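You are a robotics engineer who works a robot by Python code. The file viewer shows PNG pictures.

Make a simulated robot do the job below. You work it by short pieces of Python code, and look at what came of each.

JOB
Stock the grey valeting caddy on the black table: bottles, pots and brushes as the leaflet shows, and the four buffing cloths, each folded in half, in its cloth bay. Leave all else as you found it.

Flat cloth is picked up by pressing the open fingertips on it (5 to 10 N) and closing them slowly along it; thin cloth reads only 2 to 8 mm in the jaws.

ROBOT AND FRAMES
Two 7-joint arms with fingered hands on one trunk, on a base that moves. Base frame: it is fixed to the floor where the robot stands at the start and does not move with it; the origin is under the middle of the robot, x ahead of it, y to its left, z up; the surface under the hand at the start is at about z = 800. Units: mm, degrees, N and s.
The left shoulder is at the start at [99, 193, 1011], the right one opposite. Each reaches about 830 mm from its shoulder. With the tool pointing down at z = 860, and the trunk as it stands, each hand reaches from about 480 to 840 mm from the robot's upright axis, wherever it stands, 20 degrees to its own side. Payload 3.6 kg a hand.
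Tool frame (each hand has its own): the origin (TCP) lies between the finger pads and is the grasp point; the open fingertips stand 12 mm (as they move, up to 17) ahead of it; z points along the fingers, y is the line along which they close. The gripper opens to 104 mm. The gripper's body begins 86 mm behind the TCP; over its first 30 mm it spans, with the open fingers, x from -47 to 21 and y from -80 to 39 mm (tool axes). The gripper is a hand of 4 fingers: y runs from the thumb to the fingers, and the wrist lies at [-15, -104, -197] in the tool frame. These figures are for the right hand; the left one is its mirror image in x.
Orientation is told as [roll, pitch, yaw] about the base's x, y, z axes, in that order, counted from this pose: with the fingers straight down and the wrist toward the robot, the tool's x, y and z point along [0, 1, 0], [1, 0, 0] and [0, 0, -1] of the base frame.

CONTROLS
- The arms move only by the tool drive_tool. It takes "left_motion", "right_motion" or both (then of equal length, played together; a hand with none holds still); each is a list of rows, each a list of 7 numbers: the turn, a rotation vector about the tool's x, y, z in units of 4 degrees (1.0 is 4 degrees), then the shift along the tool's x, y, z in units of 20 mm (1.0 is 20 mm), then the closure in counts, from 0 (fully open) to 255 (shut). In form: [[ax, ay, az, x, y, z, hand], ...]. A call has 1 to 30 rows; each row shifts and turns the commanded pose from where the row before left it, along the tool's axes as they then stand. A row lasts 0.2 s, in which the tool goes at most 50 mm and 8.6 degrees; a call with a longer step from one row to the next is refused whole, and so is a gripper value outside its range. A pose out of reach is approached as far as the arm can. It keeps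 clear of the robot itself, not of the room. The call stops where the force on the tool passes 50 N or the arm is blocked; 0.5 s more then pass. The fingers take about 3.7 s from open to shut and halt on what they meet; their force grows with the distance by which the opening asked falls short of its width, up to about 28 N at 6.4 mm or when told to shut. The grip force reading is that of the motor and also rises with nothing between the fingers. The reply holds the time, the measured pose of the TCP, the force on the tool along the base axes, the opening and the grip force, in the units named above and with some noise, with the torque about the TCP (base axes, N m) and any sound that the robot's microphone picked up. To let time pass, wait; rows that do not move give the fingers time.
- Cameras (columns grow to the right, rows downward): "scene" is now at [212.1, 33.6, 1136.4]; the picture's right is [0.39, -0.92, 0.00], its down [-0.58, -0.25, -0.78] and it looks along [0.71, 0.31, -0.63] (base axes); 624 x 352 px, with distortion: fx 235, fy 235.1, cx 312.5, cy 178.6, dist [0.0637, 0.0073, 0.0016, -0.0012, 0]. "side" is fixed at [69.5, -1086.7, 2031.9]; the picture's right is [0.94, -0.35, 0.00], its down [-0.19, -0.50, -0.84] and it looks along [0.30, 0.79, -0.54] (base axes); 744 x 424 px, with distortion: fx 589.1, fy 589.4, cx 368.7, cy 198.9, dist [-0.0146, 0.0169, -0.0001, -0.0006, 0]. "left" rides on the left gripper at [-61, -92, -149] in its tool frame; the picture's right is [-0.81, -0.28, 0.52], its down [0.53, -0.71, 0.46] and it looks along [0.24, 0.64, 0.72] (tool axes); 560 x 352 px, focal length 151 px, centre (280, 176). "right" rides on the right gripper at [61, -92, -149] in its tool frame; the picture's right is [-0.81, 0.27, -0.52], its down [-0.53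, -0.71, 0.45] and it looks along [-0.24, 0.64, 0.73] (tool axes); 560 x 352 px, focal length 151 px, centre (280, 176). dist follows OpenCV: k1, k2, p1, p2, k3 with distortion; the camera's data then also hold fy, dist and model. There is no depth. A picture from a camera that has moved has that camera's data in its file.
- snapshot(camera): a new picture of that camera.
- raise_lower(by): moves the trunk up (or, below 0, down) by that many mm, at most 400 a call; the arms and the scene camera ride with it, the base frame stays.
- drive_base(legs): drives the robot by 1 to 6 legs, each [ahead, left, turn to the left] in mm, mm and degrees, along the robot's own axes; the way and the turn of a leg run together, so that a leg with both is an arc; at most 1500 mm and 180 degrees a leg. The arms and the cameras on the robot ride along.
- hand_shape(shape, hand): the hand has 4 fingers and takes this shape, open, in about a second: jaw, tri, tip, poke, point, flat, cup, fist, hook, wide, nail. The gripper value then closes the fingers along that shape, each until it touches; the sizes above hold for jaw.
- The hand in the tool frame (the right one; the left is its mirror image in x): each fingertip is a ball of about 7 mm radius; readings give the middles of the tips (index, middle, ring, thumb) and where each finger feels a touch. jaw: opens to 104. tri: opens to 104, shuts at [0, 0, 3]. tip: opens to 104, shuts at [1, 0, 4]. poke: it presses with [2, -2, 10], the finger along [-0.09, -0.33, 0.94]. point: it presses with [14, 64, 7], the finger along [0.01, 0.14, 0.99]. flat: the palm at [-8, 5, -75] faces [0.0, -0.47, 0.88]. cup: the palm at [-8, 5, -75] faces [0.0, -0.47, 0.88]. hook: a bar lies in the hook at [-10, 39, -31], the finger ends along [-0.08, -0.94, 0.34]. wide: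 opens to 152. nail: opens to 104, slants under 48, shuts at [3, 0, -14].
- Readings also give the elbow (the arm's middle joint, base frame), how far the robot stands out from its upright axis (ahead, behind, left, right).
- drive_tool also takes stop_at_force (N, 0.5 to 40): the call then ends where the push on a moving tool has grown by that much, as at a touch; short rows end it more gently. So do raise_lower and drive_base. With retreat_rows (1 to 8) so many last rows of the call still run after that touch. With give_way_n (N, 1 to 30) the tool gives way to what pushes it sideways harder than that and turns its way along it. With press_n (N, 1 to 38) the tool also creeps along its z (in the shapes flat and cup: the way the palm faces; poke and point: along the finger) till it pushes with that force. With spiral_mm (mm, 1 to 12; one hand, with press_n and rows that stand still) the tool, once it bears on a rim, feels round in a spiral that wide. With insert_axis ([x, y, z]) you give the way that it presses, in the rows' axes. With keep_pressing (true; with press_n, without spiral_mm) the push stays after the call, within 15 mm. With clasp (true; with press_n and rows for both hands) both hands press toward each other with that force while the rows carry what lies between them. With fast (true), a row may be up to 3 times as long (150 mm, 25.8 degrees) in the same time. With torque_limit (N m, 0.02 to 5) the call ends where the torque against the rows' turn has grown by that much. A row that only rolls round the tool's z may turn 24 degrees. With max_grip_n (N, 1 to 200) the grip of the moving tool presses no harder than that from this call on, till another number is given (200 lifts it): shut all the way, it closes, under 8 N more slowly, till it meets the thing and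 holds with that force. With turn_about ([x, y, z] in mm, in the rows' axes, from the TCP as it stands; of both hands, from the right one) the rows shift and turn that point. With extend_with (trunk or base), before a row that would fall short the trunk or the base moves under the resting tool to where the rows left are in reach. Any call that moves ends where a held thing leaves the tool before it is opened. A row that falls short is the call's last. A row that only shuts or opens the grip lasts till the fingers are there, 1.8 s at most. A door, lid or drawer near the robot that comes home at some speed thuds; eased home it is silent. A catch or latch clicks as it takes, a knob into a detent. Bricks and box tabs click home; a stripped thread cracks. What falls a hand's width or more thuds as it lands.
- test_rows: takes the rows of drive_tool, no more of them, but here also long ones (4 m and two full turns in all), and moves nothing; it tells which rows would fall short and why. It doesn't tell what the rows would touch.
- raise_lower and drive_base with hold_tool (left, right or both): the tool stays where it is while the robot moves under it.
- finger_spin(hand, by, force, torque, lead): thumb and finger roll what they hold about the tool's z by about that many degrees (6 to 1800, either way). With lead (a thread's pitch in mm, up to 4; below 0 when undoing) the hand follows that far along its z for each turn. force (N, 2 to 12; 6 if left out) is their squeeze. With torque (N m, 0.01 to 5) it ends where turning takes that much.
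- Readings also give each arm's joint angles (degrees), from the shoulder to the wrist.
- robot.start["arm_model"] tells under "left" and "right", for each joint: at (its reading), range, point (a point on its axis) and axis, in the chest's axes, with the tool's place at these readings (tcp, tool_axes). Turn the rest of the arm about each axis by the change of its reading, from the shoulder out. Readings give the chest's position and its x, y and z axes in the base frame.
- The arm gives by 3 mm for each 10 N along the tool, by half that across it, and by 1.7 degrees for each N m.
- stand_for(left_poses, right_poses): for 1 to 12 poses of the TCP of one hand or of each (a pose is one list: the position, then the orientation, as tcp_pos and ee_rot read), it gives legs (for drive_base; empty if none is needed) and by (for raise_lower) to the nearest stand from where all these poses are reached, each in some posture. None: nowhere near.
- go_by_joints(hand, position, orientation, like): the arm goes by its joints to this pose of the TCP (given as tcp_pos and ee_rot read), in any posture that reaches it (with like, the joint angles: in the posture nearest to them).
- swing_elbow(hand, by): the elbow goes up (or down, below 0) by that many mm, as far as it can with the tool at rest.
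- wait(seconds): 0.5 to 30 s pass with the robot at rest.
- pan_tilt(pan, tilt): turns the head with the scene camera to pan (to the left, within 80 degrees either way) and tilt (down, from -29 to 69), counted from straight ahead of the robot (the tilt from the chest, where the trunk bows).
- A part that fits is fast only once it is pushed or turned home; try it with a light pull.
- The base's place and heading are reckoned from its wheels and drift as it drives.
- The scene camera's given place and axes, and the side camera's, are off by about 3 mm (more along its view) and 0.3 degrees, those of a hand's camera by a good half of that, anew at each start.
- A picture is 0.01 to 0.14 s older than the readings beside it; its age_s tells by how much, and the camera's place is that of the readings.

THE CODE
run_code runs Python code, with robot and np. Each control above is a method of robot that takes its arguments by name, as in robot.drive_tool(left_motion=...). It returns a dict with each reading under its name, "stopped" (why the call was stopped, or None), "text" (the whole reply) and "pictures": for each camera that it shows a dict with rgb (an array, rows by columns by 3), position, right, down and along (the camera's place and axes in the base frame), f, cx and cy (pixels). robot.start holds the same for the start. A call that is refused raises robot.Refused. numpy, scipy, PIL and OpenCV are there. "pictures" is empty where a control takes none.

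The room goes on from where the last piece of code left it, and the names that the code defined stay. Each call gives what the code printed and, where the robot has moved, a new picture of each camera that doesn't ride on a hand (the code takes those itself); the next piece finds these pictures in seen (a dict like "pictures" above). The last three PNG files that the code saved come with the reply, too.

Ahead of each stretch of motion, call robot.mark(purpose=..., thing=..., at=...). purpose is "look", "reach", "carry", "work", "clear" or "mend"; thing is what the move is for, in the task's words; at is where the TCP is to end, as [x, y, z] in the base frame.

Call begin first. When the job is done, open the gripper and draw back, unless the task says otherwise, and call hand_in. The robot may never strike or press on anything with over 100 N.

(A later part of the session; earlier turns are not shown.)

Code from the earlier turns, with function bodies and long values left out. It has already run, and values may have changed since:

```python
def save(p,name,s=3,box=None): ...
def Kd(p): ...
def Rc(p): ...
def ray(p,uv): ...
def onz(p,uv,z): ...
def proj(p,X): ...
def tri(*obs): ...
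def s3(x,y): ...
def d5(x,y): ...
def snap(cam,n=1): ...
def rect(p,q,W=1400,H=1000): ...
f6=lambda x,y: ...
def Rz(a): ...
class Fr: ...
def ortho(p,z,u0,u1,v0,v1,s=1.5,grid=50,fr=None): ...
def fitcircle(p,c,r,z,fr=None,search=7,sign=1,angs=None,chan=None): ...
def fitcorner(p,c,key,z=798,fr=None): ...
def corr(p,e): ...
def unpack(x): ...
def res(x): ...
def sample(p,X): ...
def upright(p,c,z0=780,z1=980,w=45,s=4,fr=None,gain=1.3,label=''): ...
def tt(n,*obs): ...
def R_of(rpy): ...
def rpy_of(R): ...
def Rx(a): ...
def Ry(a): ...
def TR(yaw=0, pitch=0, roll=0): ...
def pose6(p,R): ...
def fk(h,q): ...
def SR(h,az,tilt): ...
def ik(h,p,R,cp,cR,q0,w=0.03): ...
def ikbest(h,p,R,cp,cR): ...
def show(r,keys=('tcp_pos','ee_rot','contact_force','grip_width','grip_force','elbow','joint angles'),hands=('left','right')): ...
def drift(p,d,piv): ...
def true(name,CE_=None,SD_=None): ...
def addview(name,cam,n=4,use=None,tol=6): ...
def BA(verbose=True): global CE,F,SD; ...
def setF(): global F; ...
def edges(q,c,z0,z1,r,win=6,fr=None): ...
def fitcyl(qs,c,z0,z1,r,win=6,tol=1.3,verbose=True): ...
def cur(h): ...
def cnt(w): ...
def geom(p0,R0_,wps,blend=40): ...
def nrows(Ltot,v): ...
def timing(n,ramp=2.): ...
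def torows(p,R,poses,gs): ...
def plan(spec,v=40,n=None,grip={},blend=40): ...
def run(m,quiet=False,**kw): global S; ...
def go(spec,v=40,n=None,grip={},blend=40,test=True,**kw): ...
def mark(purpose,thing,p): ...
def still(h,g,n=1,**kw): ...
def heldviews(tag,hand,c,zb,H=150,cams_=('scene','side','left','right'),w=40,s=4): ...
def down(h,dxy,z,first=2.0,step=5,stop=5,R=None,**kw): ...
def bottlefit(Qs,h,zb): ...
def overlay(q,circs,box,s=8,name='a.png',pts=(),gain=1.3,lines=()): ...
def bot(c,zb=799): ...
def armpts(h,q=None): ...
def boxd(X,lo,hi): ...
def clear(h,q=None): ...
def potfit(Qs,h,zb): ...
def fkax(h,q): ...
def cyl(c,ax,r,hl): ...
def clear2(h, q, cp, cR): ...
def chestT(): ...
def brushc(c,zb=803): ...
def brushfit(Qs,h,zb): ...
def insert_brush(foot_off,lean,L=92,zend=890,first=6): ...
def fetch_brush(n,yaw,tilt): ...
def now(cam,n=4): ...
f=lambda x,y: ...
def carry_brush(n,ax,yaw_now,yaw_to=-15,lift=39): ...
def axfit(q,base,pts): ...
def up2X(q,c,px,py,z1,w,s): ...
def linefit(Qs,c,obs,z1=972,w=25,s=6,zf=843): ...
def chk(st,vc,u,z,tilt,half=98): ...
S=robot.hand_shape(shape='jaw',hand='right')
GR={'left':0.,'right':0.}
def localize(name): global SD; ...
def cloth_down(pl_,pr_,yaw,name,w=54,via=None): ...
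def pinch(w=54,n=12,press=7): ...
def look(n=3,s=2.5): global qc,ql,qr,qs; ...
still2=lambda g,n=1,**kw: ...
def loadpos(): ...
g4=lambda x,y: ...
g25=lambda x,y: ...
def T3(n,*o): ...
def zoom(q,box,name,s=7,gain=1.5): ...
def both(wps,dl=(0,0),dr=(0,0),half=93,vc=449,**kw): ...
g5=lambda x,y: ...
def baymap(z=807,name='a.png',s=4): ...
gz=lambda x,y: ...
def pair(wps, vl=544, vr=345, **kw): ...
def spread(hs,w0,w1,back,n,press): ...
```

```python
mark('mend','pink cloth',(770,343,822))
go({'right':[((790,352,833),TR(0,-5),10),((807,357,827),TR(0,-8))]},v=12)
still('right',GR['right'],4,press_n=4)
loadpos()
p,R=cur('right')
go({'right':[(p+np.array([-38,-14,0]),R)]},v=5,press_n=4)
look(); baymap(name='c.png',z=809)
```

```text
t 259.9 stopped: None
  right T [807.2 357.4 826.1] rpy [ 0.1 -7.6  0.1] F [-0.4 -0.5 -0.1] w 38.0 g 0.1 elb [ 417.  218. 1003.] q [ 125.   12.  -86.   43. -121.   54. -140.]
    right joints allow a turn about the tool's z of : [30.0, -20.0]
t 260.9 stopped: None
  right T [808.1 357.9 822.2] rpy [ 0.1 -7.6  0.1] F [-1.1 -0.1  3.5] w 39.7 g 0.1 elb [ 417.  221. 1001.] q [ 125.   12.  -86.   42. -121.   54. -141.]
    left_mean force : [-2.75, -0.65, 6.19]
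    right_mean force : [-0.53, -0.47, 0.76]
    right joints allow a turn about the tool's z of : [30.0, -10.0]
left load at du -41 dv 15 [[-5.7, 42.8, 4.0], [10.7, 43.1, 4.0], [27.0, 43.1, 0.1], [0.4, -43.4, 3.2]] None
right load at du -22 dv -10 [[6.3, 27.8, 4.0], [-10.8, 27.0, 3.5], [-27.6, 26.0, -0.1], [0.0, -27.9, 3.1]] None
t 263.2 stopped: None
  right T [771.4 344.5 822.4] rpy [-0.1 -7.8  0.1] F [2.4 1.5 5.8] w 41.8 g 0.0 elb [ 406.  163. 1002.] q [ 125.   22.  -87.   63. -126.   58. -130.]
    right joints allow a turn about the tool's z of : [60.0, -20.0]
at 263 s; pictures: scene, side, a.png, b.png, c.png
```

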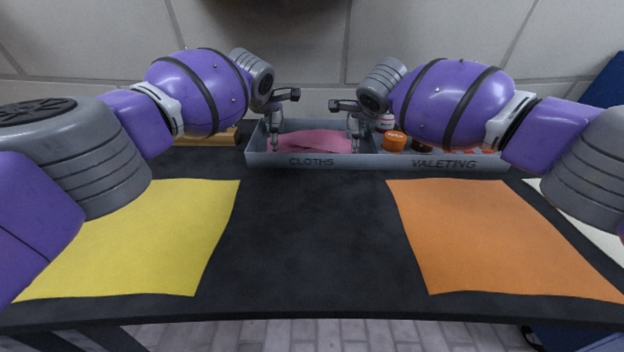

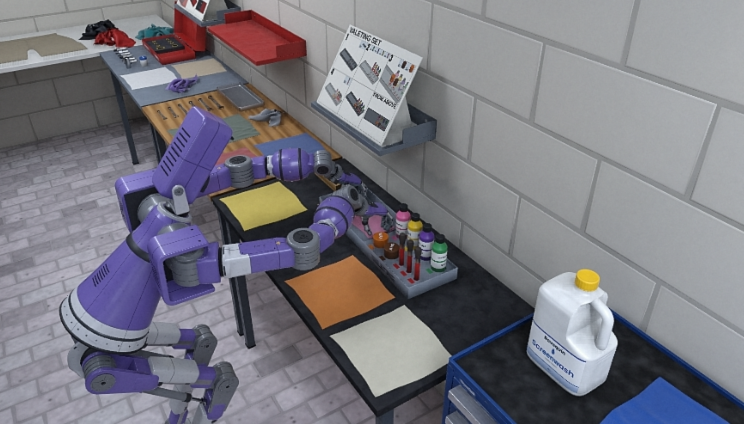

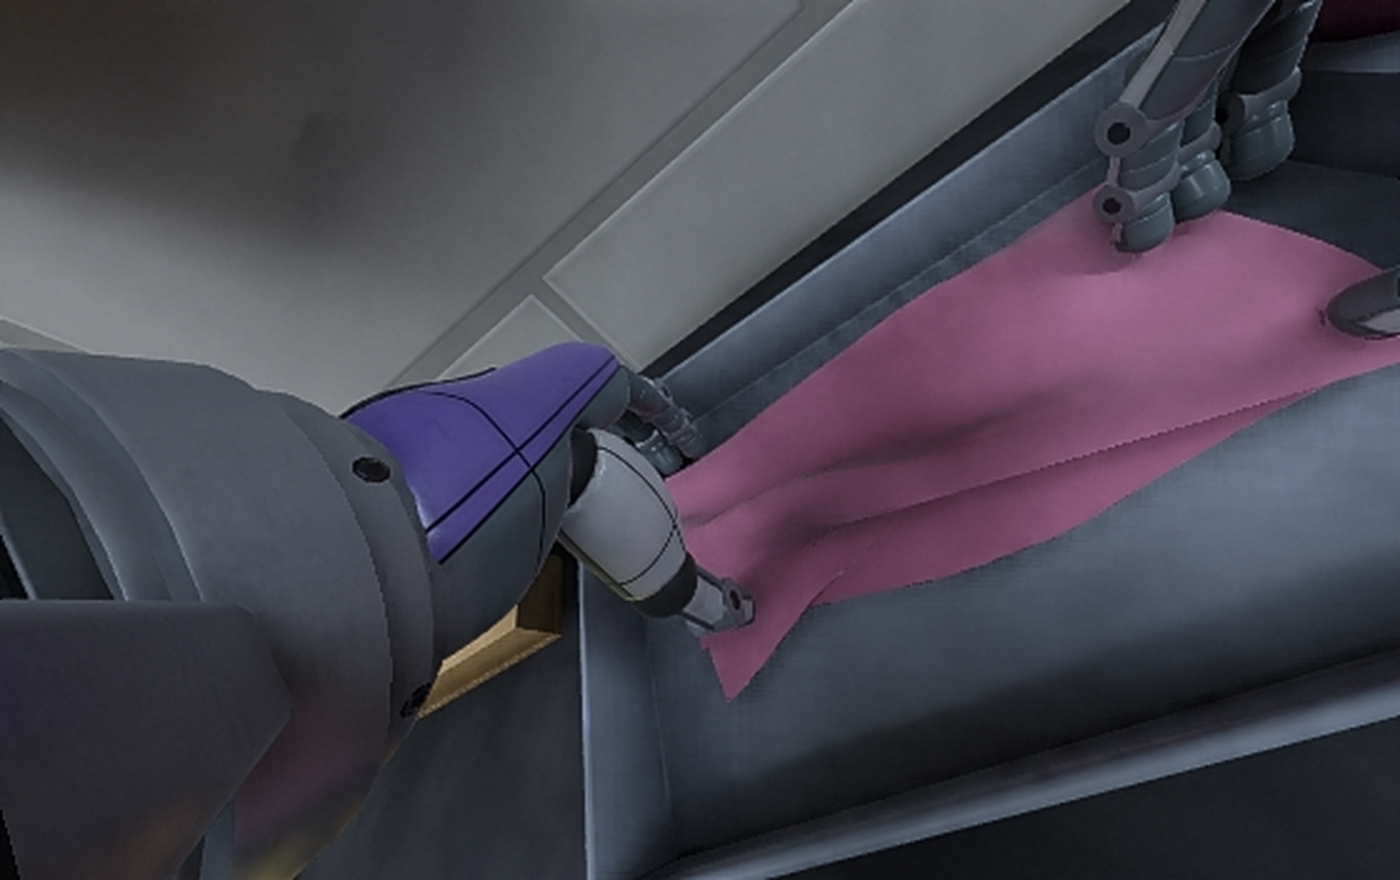

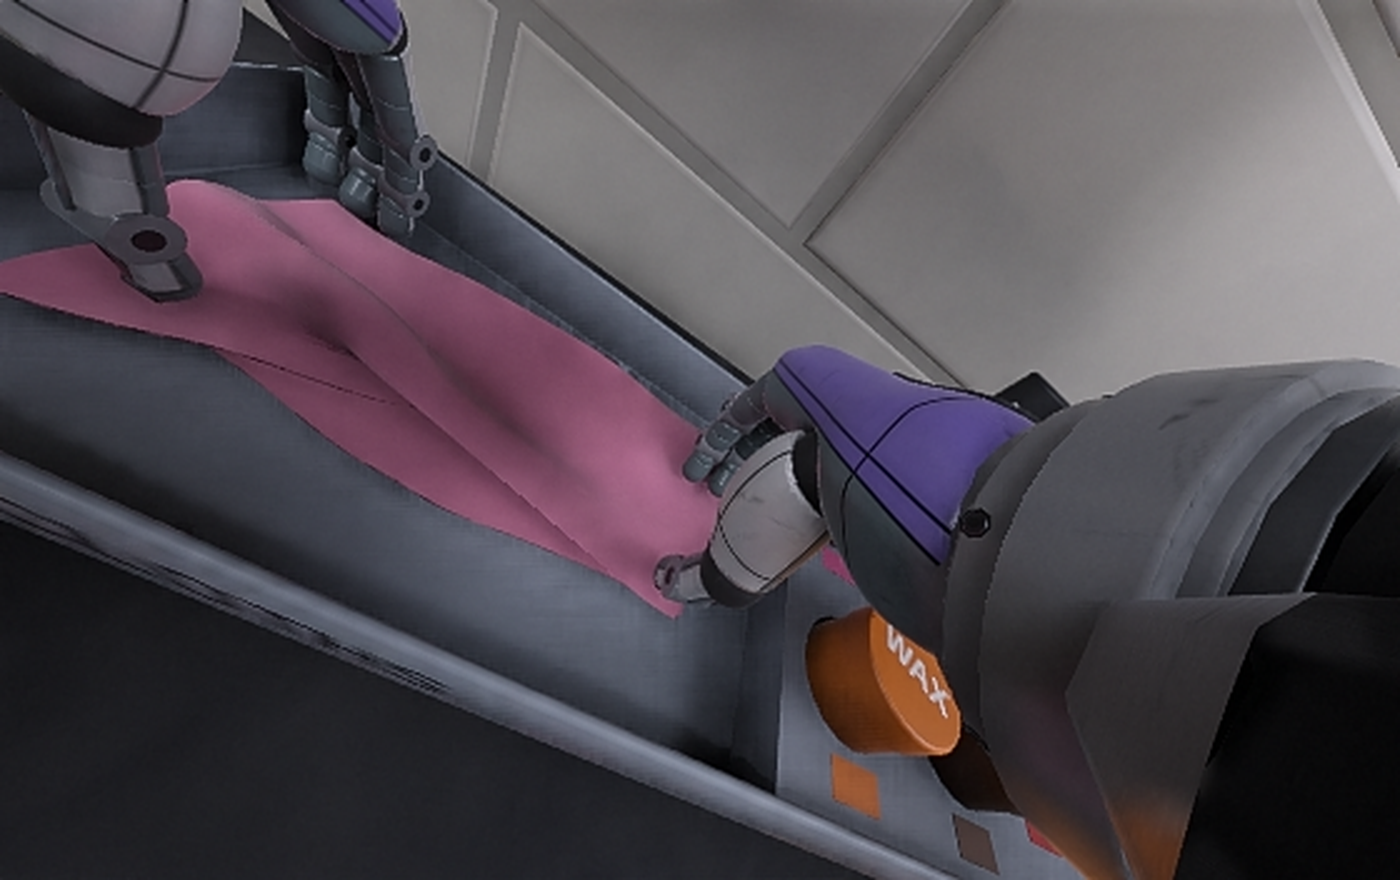

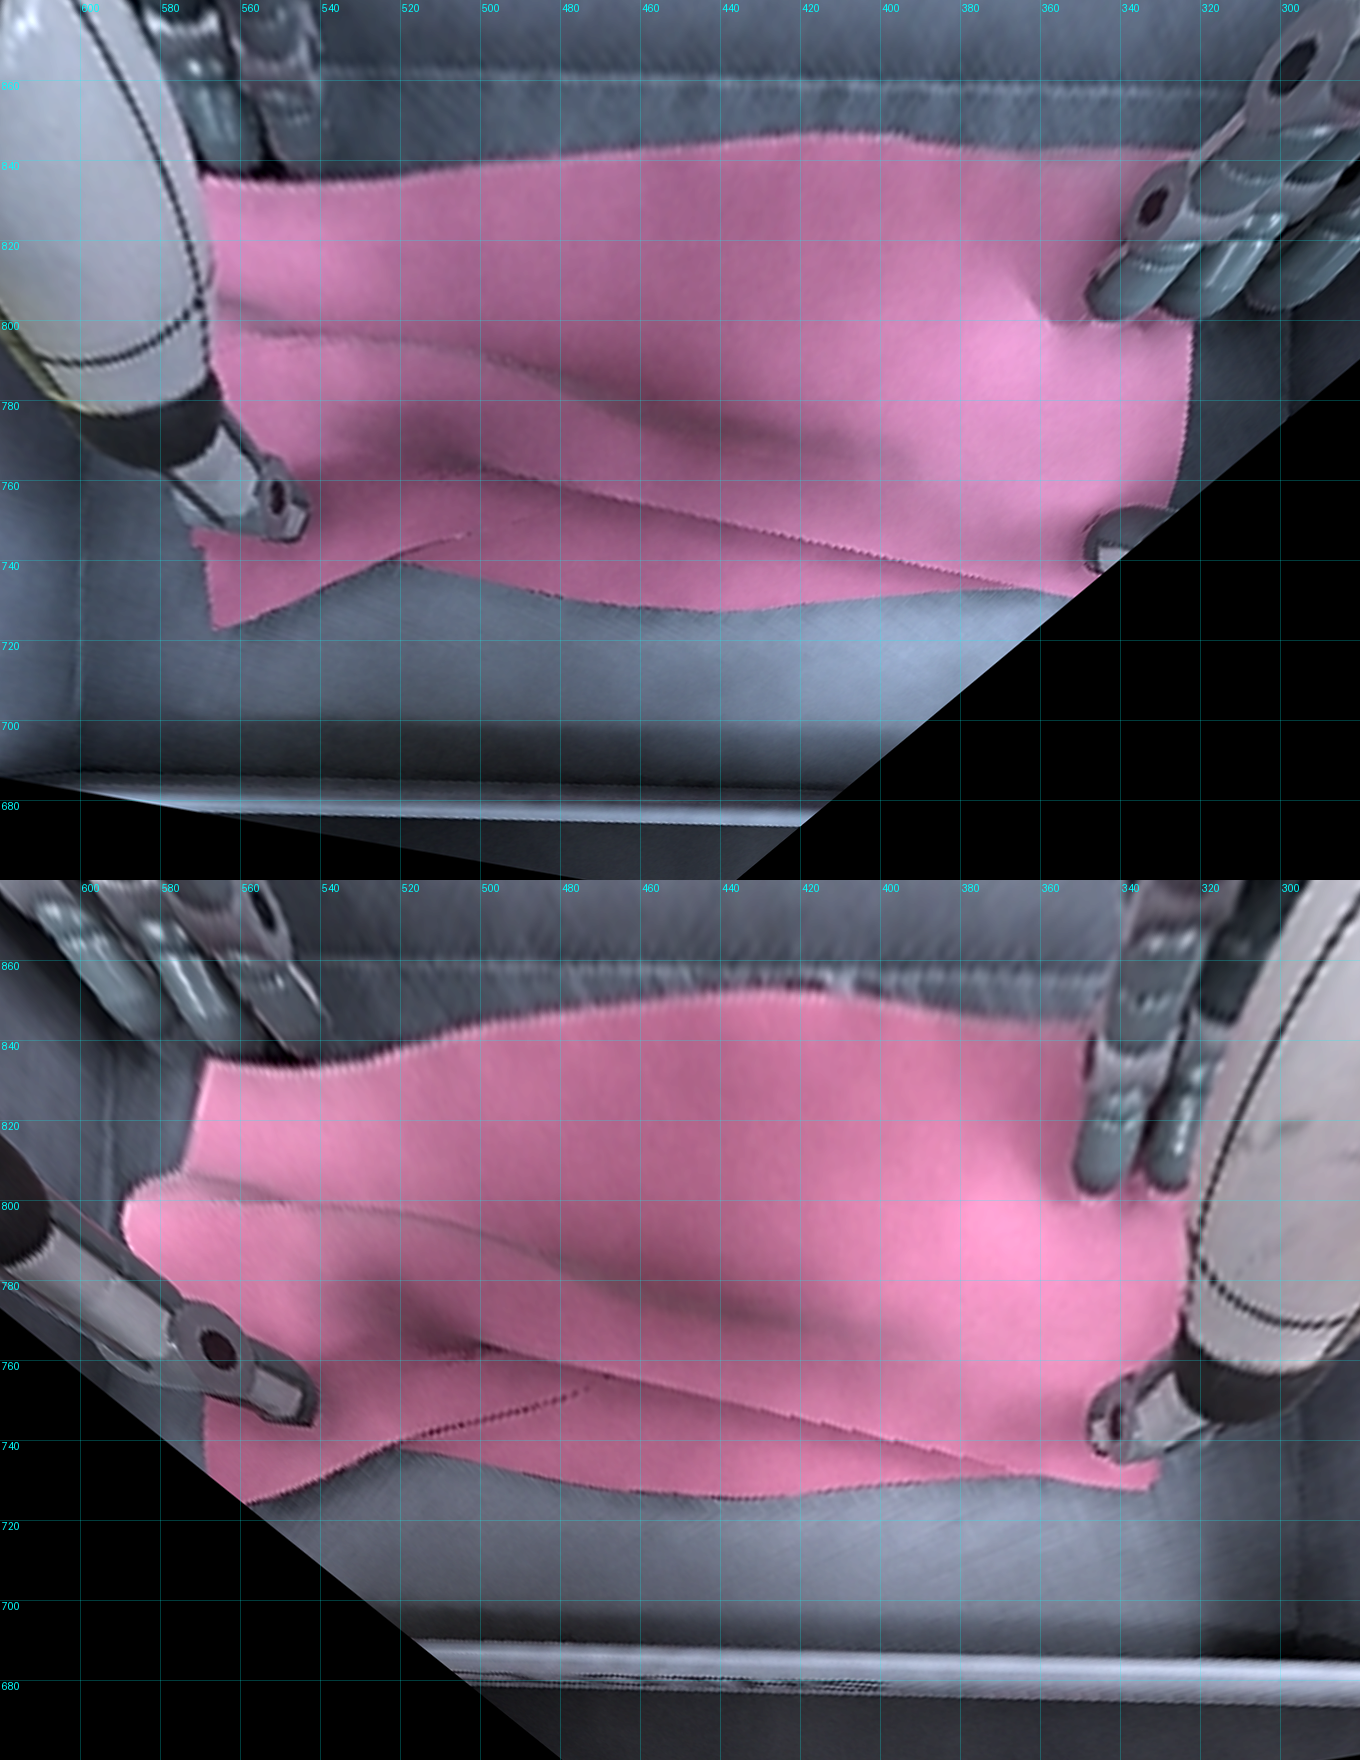

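```python
mark('mend','pink cloth',(794,535,820))
p,R=cur('left')
go({'left':[((793,546,835),TR(0,-1),8),((773,537,836),TR(0,1),8),((771,535,824),TR(0,1.2))]},v=10)
still('left',GR['left'],4,press_n=4)
loadpos()
spread(['left'],72,100,-23,7,4)
look(); baymap(name='c.png',z=809)
```

```text
t 265.2 stopped: None
  left T [771.8 535.2 821.6] rpy [ 0.   0.6 -0.1] F [-0.3 -0.5  0.4] w 72.5 g 0.0 elb [ 413.  683. 1010.] q [126.  13. -86.  47.  65. -62.  38.]
    left joints allow a turn about the tool's z of : [30.0, -40.0]
t 266.2 stopped: None
  left T [772.  535.3 820.2] rpy [ 0.   0.3 -0.1] F [-1.  -0.2  3.8] w 72.5 g 0.0 elb [ 412.  684. 1008.] q [126.  13. -86.  47.  65. -62.  38.]
    left_mean force : [-0.49, -0.34, 2.31]
    right_mean force : [-0.27, 0.25, 5.95]
    left joints allow a turn about the tool's z of : [30.0, -40.0]
left load at du 59 dv 26 [[-5.7, 42.8, 4.0], [11.4, 42.9, 2.7], [27.0, 43.1, 0.1], [0.4, -43.4, 3.2]] None
right load at du -25 dv -3 [[6.3, 27.8, 4.0], [-10.8, 27.0, 3.5], [-27.6, 26.0, -0.1], [0.0, -28.6, 3.1]] None
t 268.4 stopped: None
  left T [794.8 533.7 821. ] rpy [-0.1  0.1 -0.1] F [-7.8 -0.7  4.2] w 96.9 g 0.1 elb [ 416.  635. 1010.] q [126.   4. -83.  28.  68. -59.  27.]
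    left_mean force : [-7.86, -2.4, 3.91]
    left_touch : [None, [11.4, 72.6, -12.5], None, None]
    right_mean force : [-0.54, 0.39, 5.06]
    left joints allow a turn about the tool's z of : [10.0, -10.0]
at 268 s; pictures: scene, side, a.png, b.png, c.png
```

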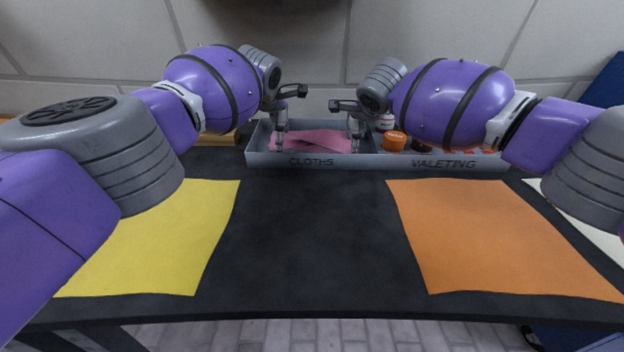

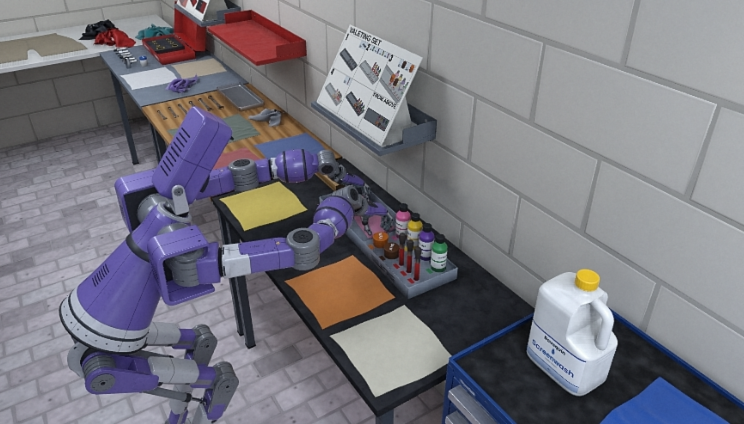

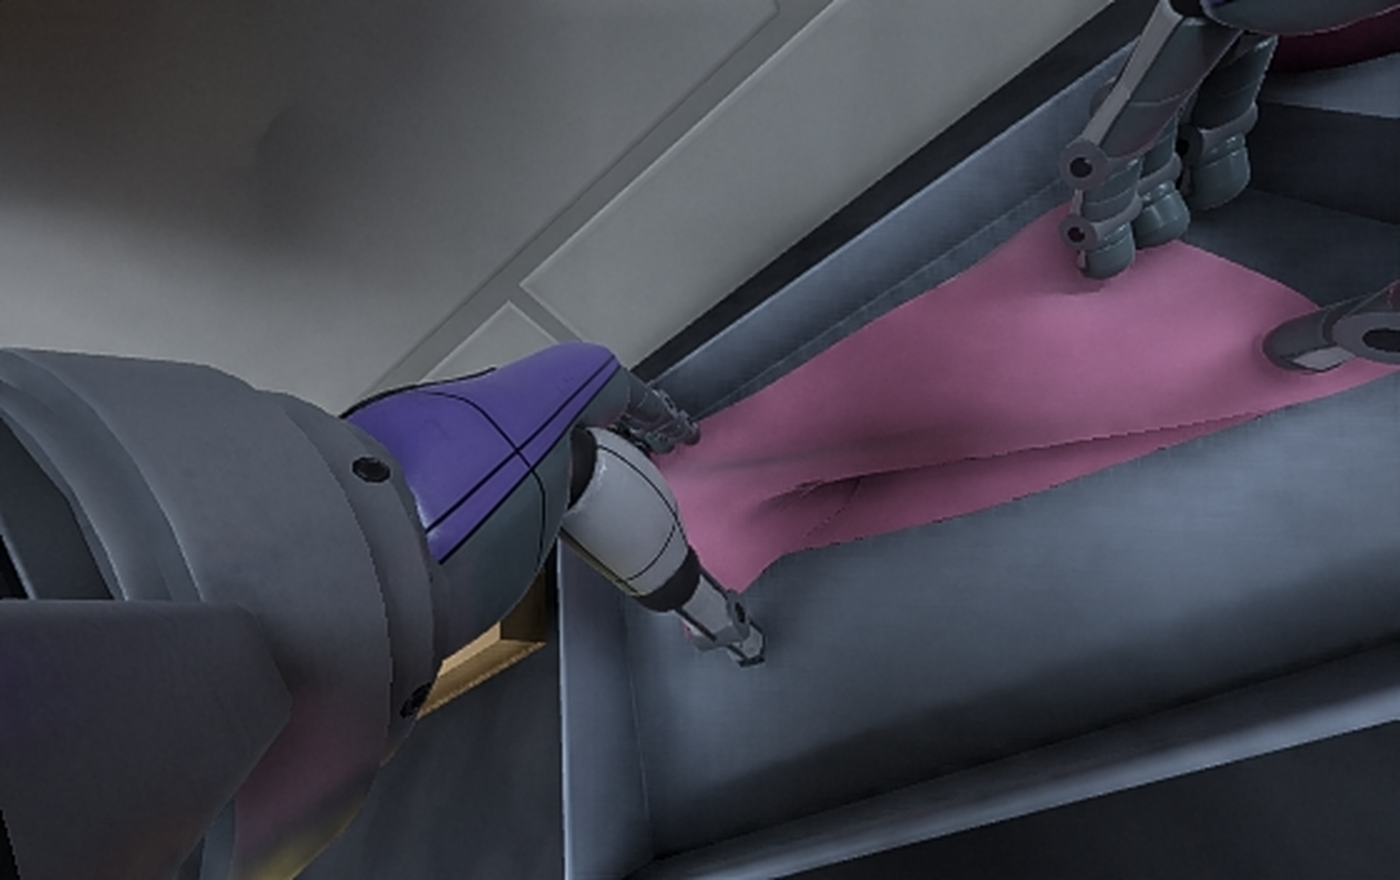

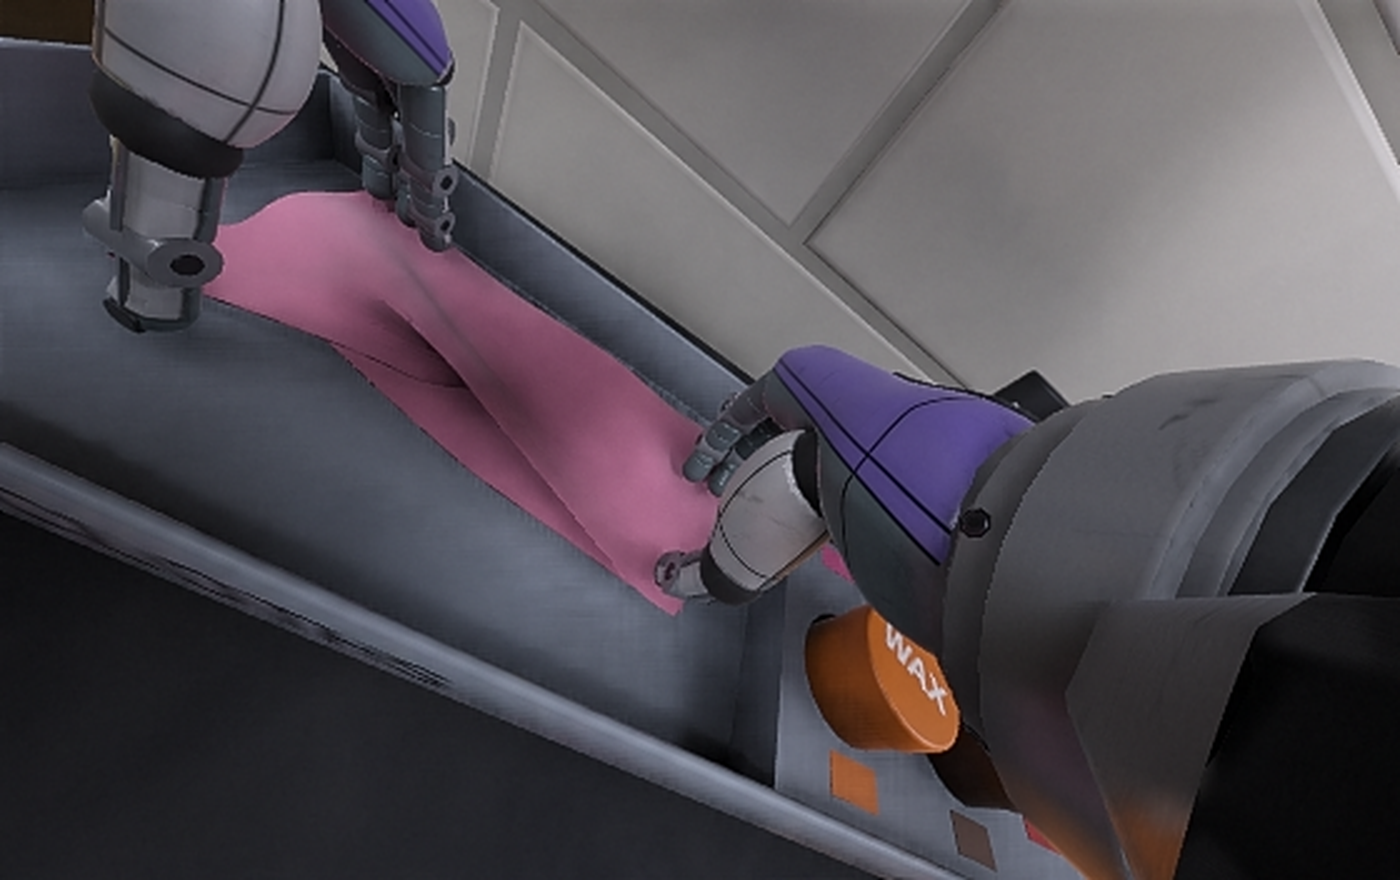

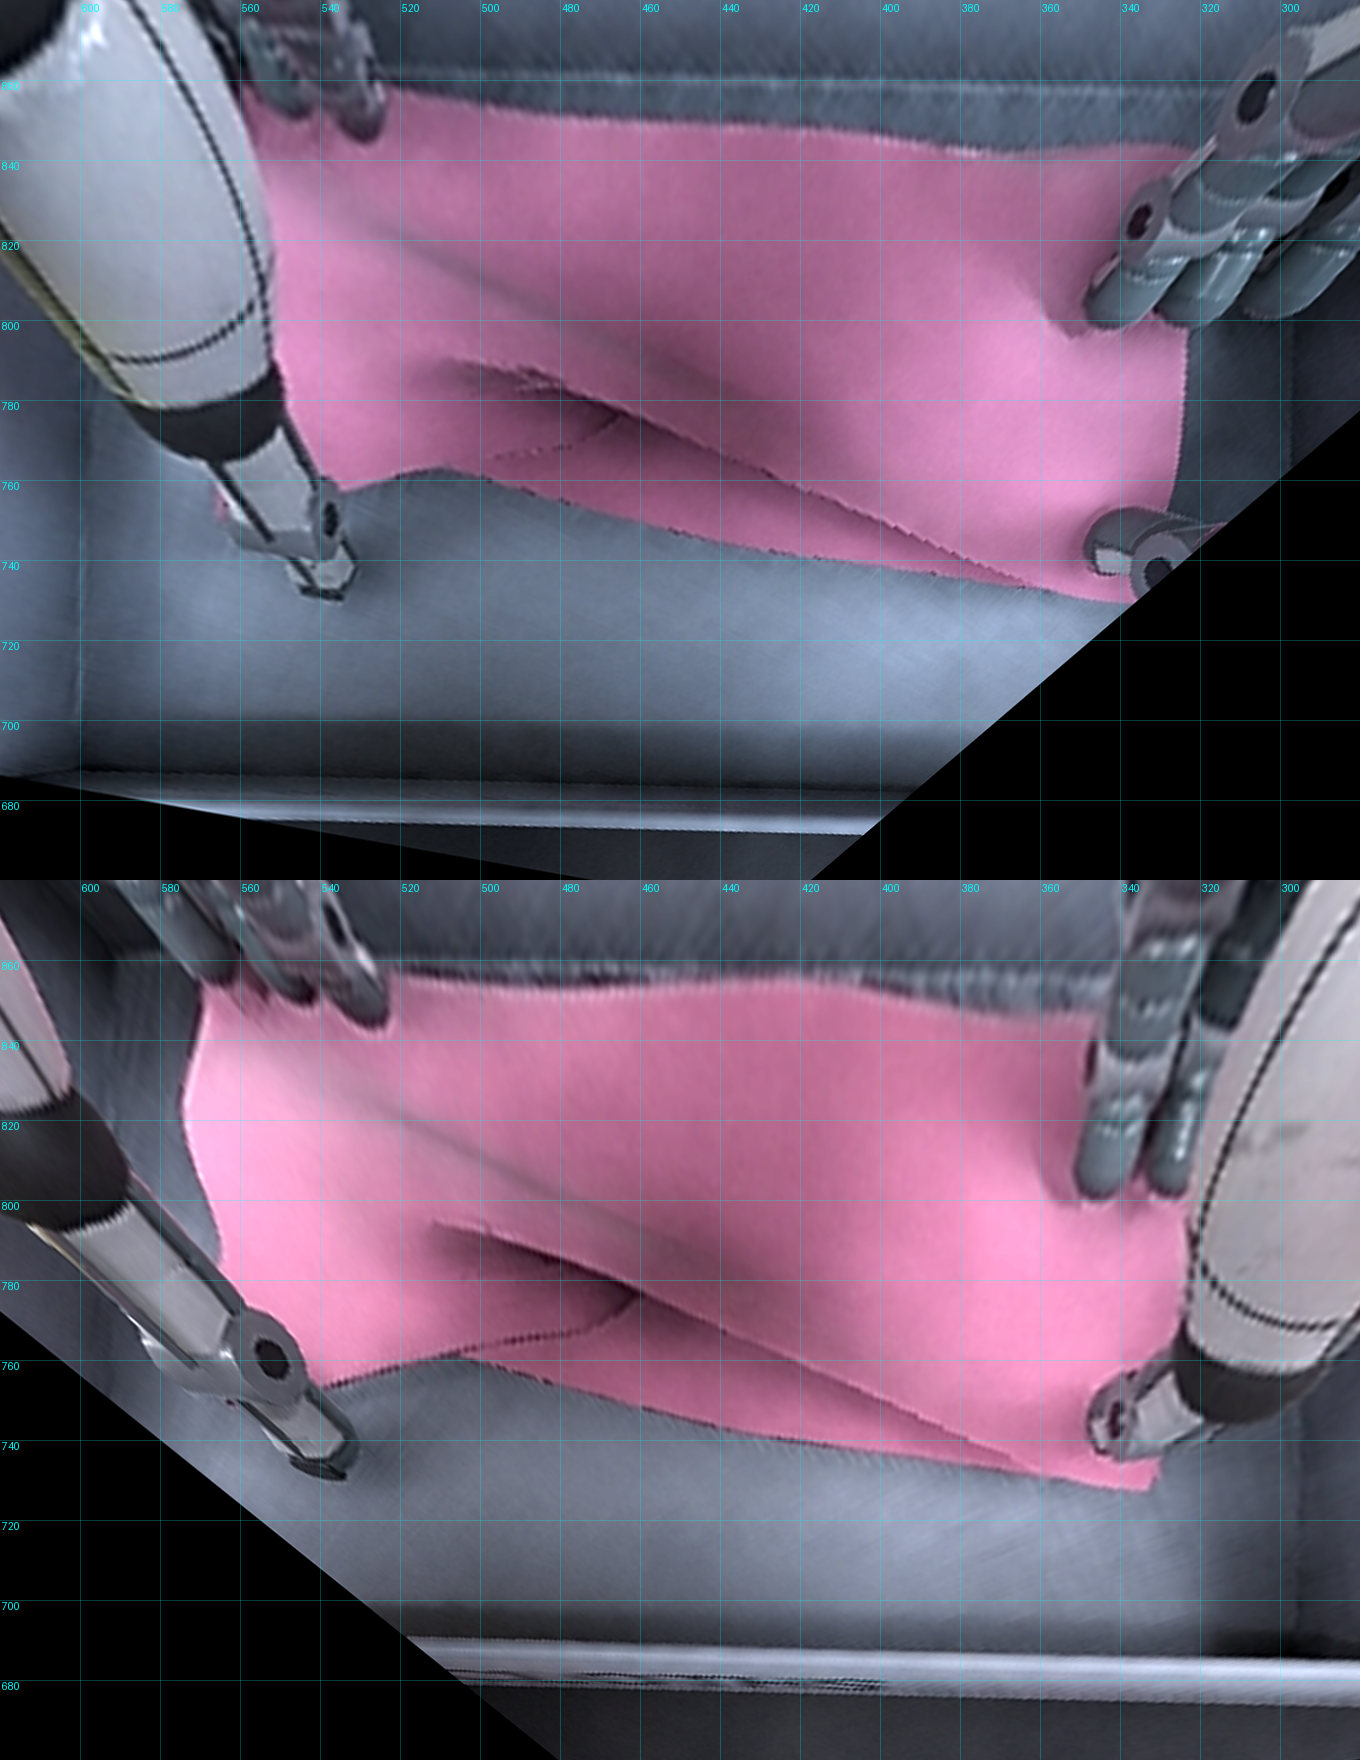

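```python
mark('mend','pink cloth',(799,465,830))
pl_,Rl_=cur('left');pr_,Rr_=cur('right')
go({'left':[(pl_+np.array([-6,0,26]),TR(0,-3),12),((790,520,862),TR(0,-10),20),((798,467,858),TR(0,-15),15),((798,465,831),TR(0,-15))],
    'right':[(pr_+np.array([0,3,50]),TR(0,-5),25),((660,340,895),TR(0,-3),40),((560,325,890),TR(0,-1.5))]},n=15,grip={'left':([0,0.2,0.6,1],[GR['left'],GR['left'],cnt(72),cnt(72)]),'right':([0,0.2,1],[GR['right'],GR['right'],cnt(66)])})
look(); baymap(name='c.png',z=807)
```

```text
t 271.7 stopped: None
  left T [799.1 466.6 829.7] rpy [  0.2 -14.4   0.2] F [-0.5 -0.3  3.6] w 72.8 g 0.1 elb [ 416.  651. 1002.] q [126.   7. -90.  50.  48. -54.  56.]
  right T [560.4 324.1 884.7] rpy [-0.1 -1.9  0.2] F [-0.4  0.1 -0.4] w 65.8 g 0.1 elb [ 338.   45. 1036.] q [ 132.   47.  -83.  119. -119.   86. -108.]
    left joints allow a turn about the tool's z of : [40.0, -30.0]
    right joints allow a turn about the tool's z of : [300.0, -40.0]
at 272 s; pictures: scene, side, a.png, b.png, c.png
```

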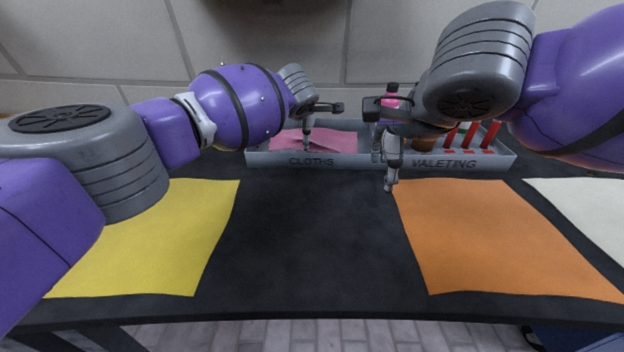

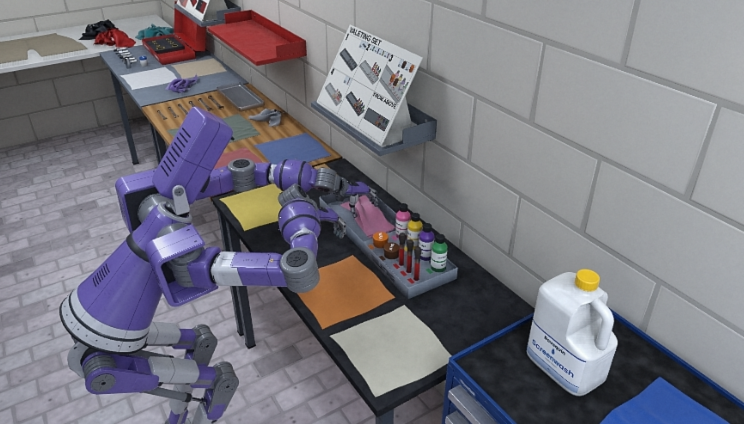

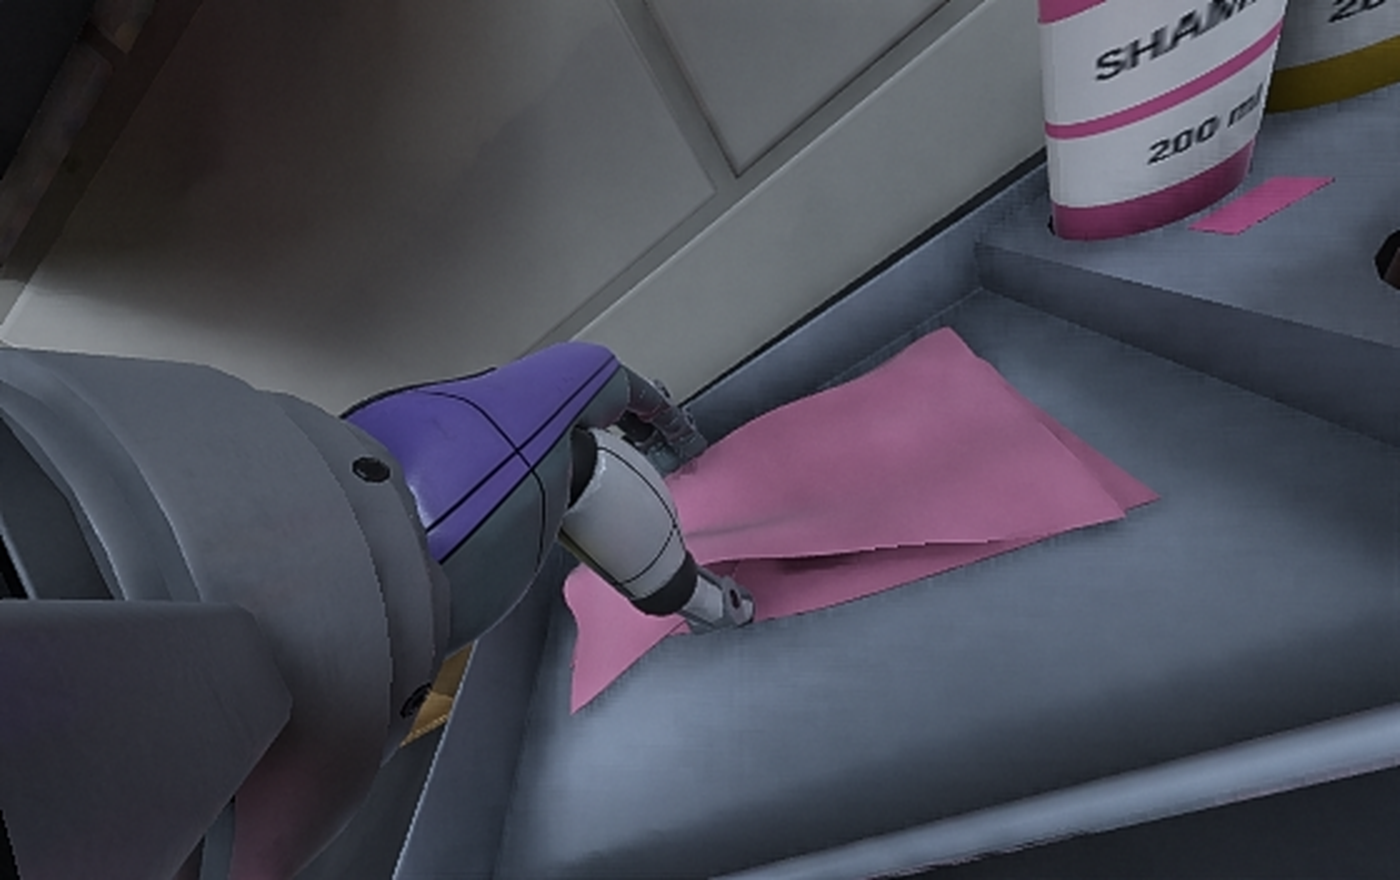

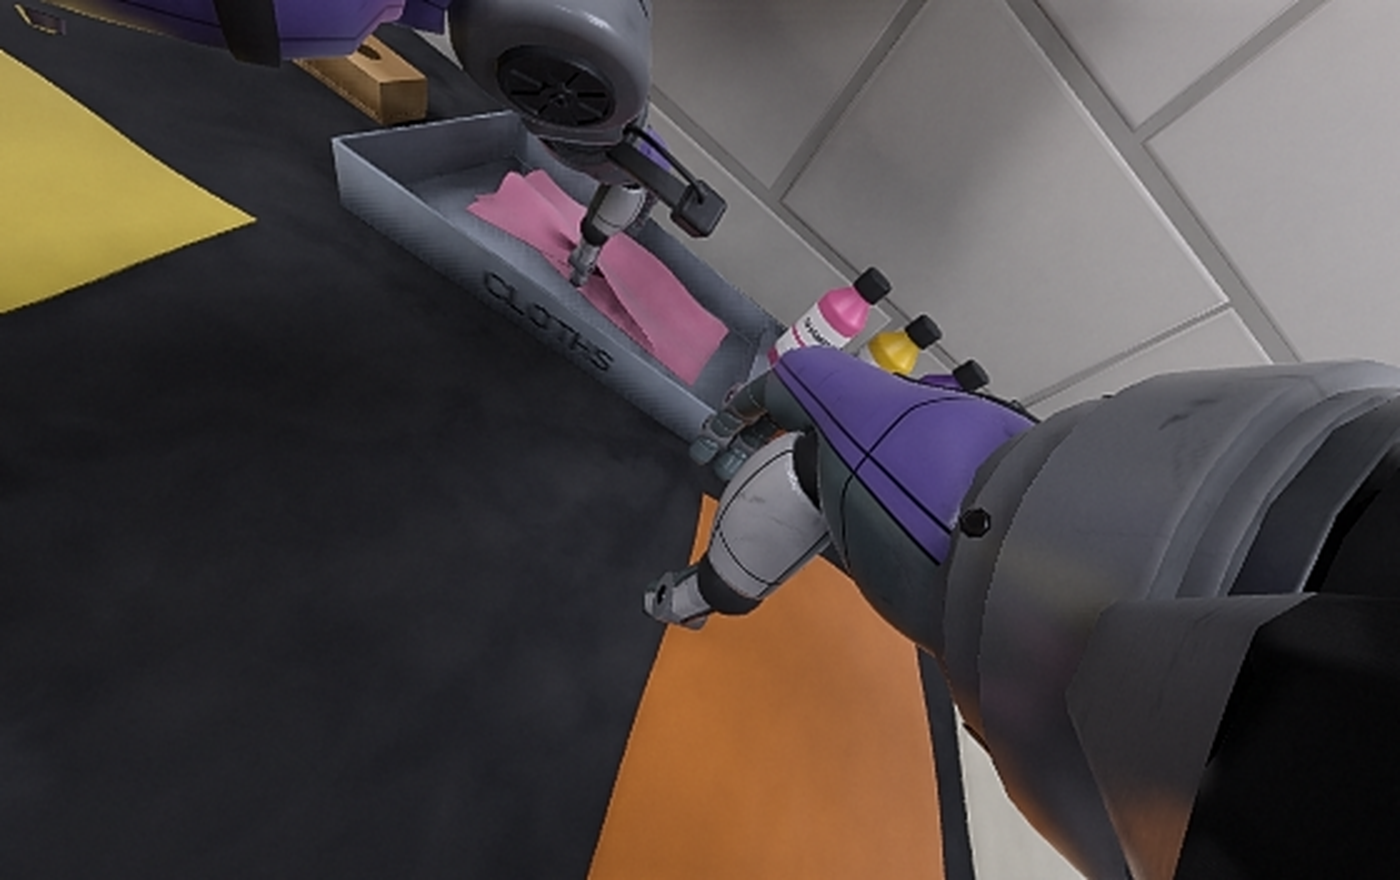

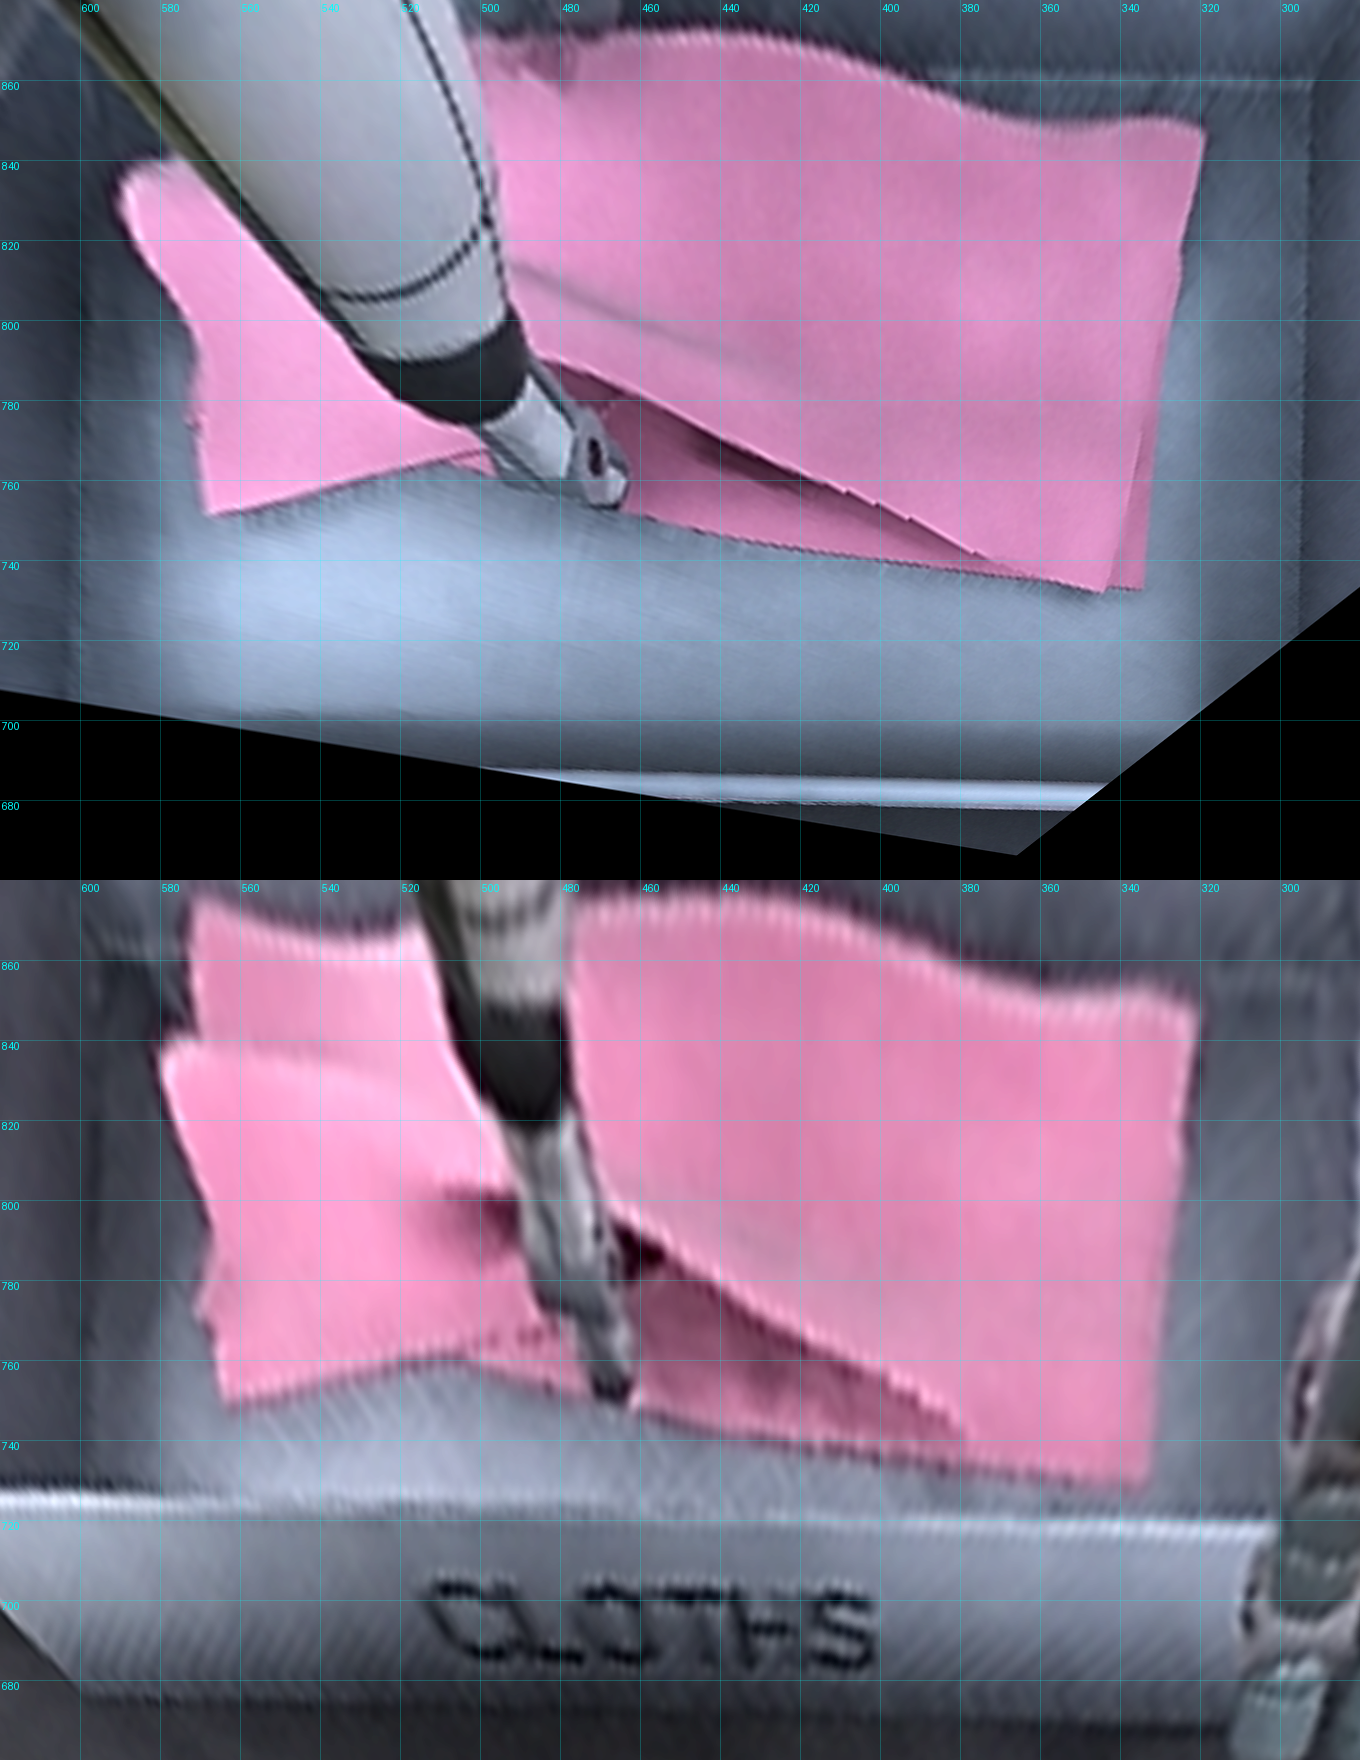

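```python
p,R=cur('left')
mark('mend','pink cloth',p+np.array([-36,6,0]))
go({'left':[(p+np.array([-36,6,0]),R)]},v=5,press_n=4)
look(); baymap(name='c.png',z=807)
```

```text
t 274.0 stopped: None
  left T [765.6 472.3 829.6] rpy [  0.1 -14.4   0.3] F [ 5.3 -1.7  8.5] w 74.5 g 0.0 elb [ 412.  692. 1001.] q [125.  15. -90.  66.  44. -60.  64.]
    left joints allow a turn about the tool's z of : [70.0, -50.0]
at 274 s; pictures: scene, side, a.png, b.png, c.png
```

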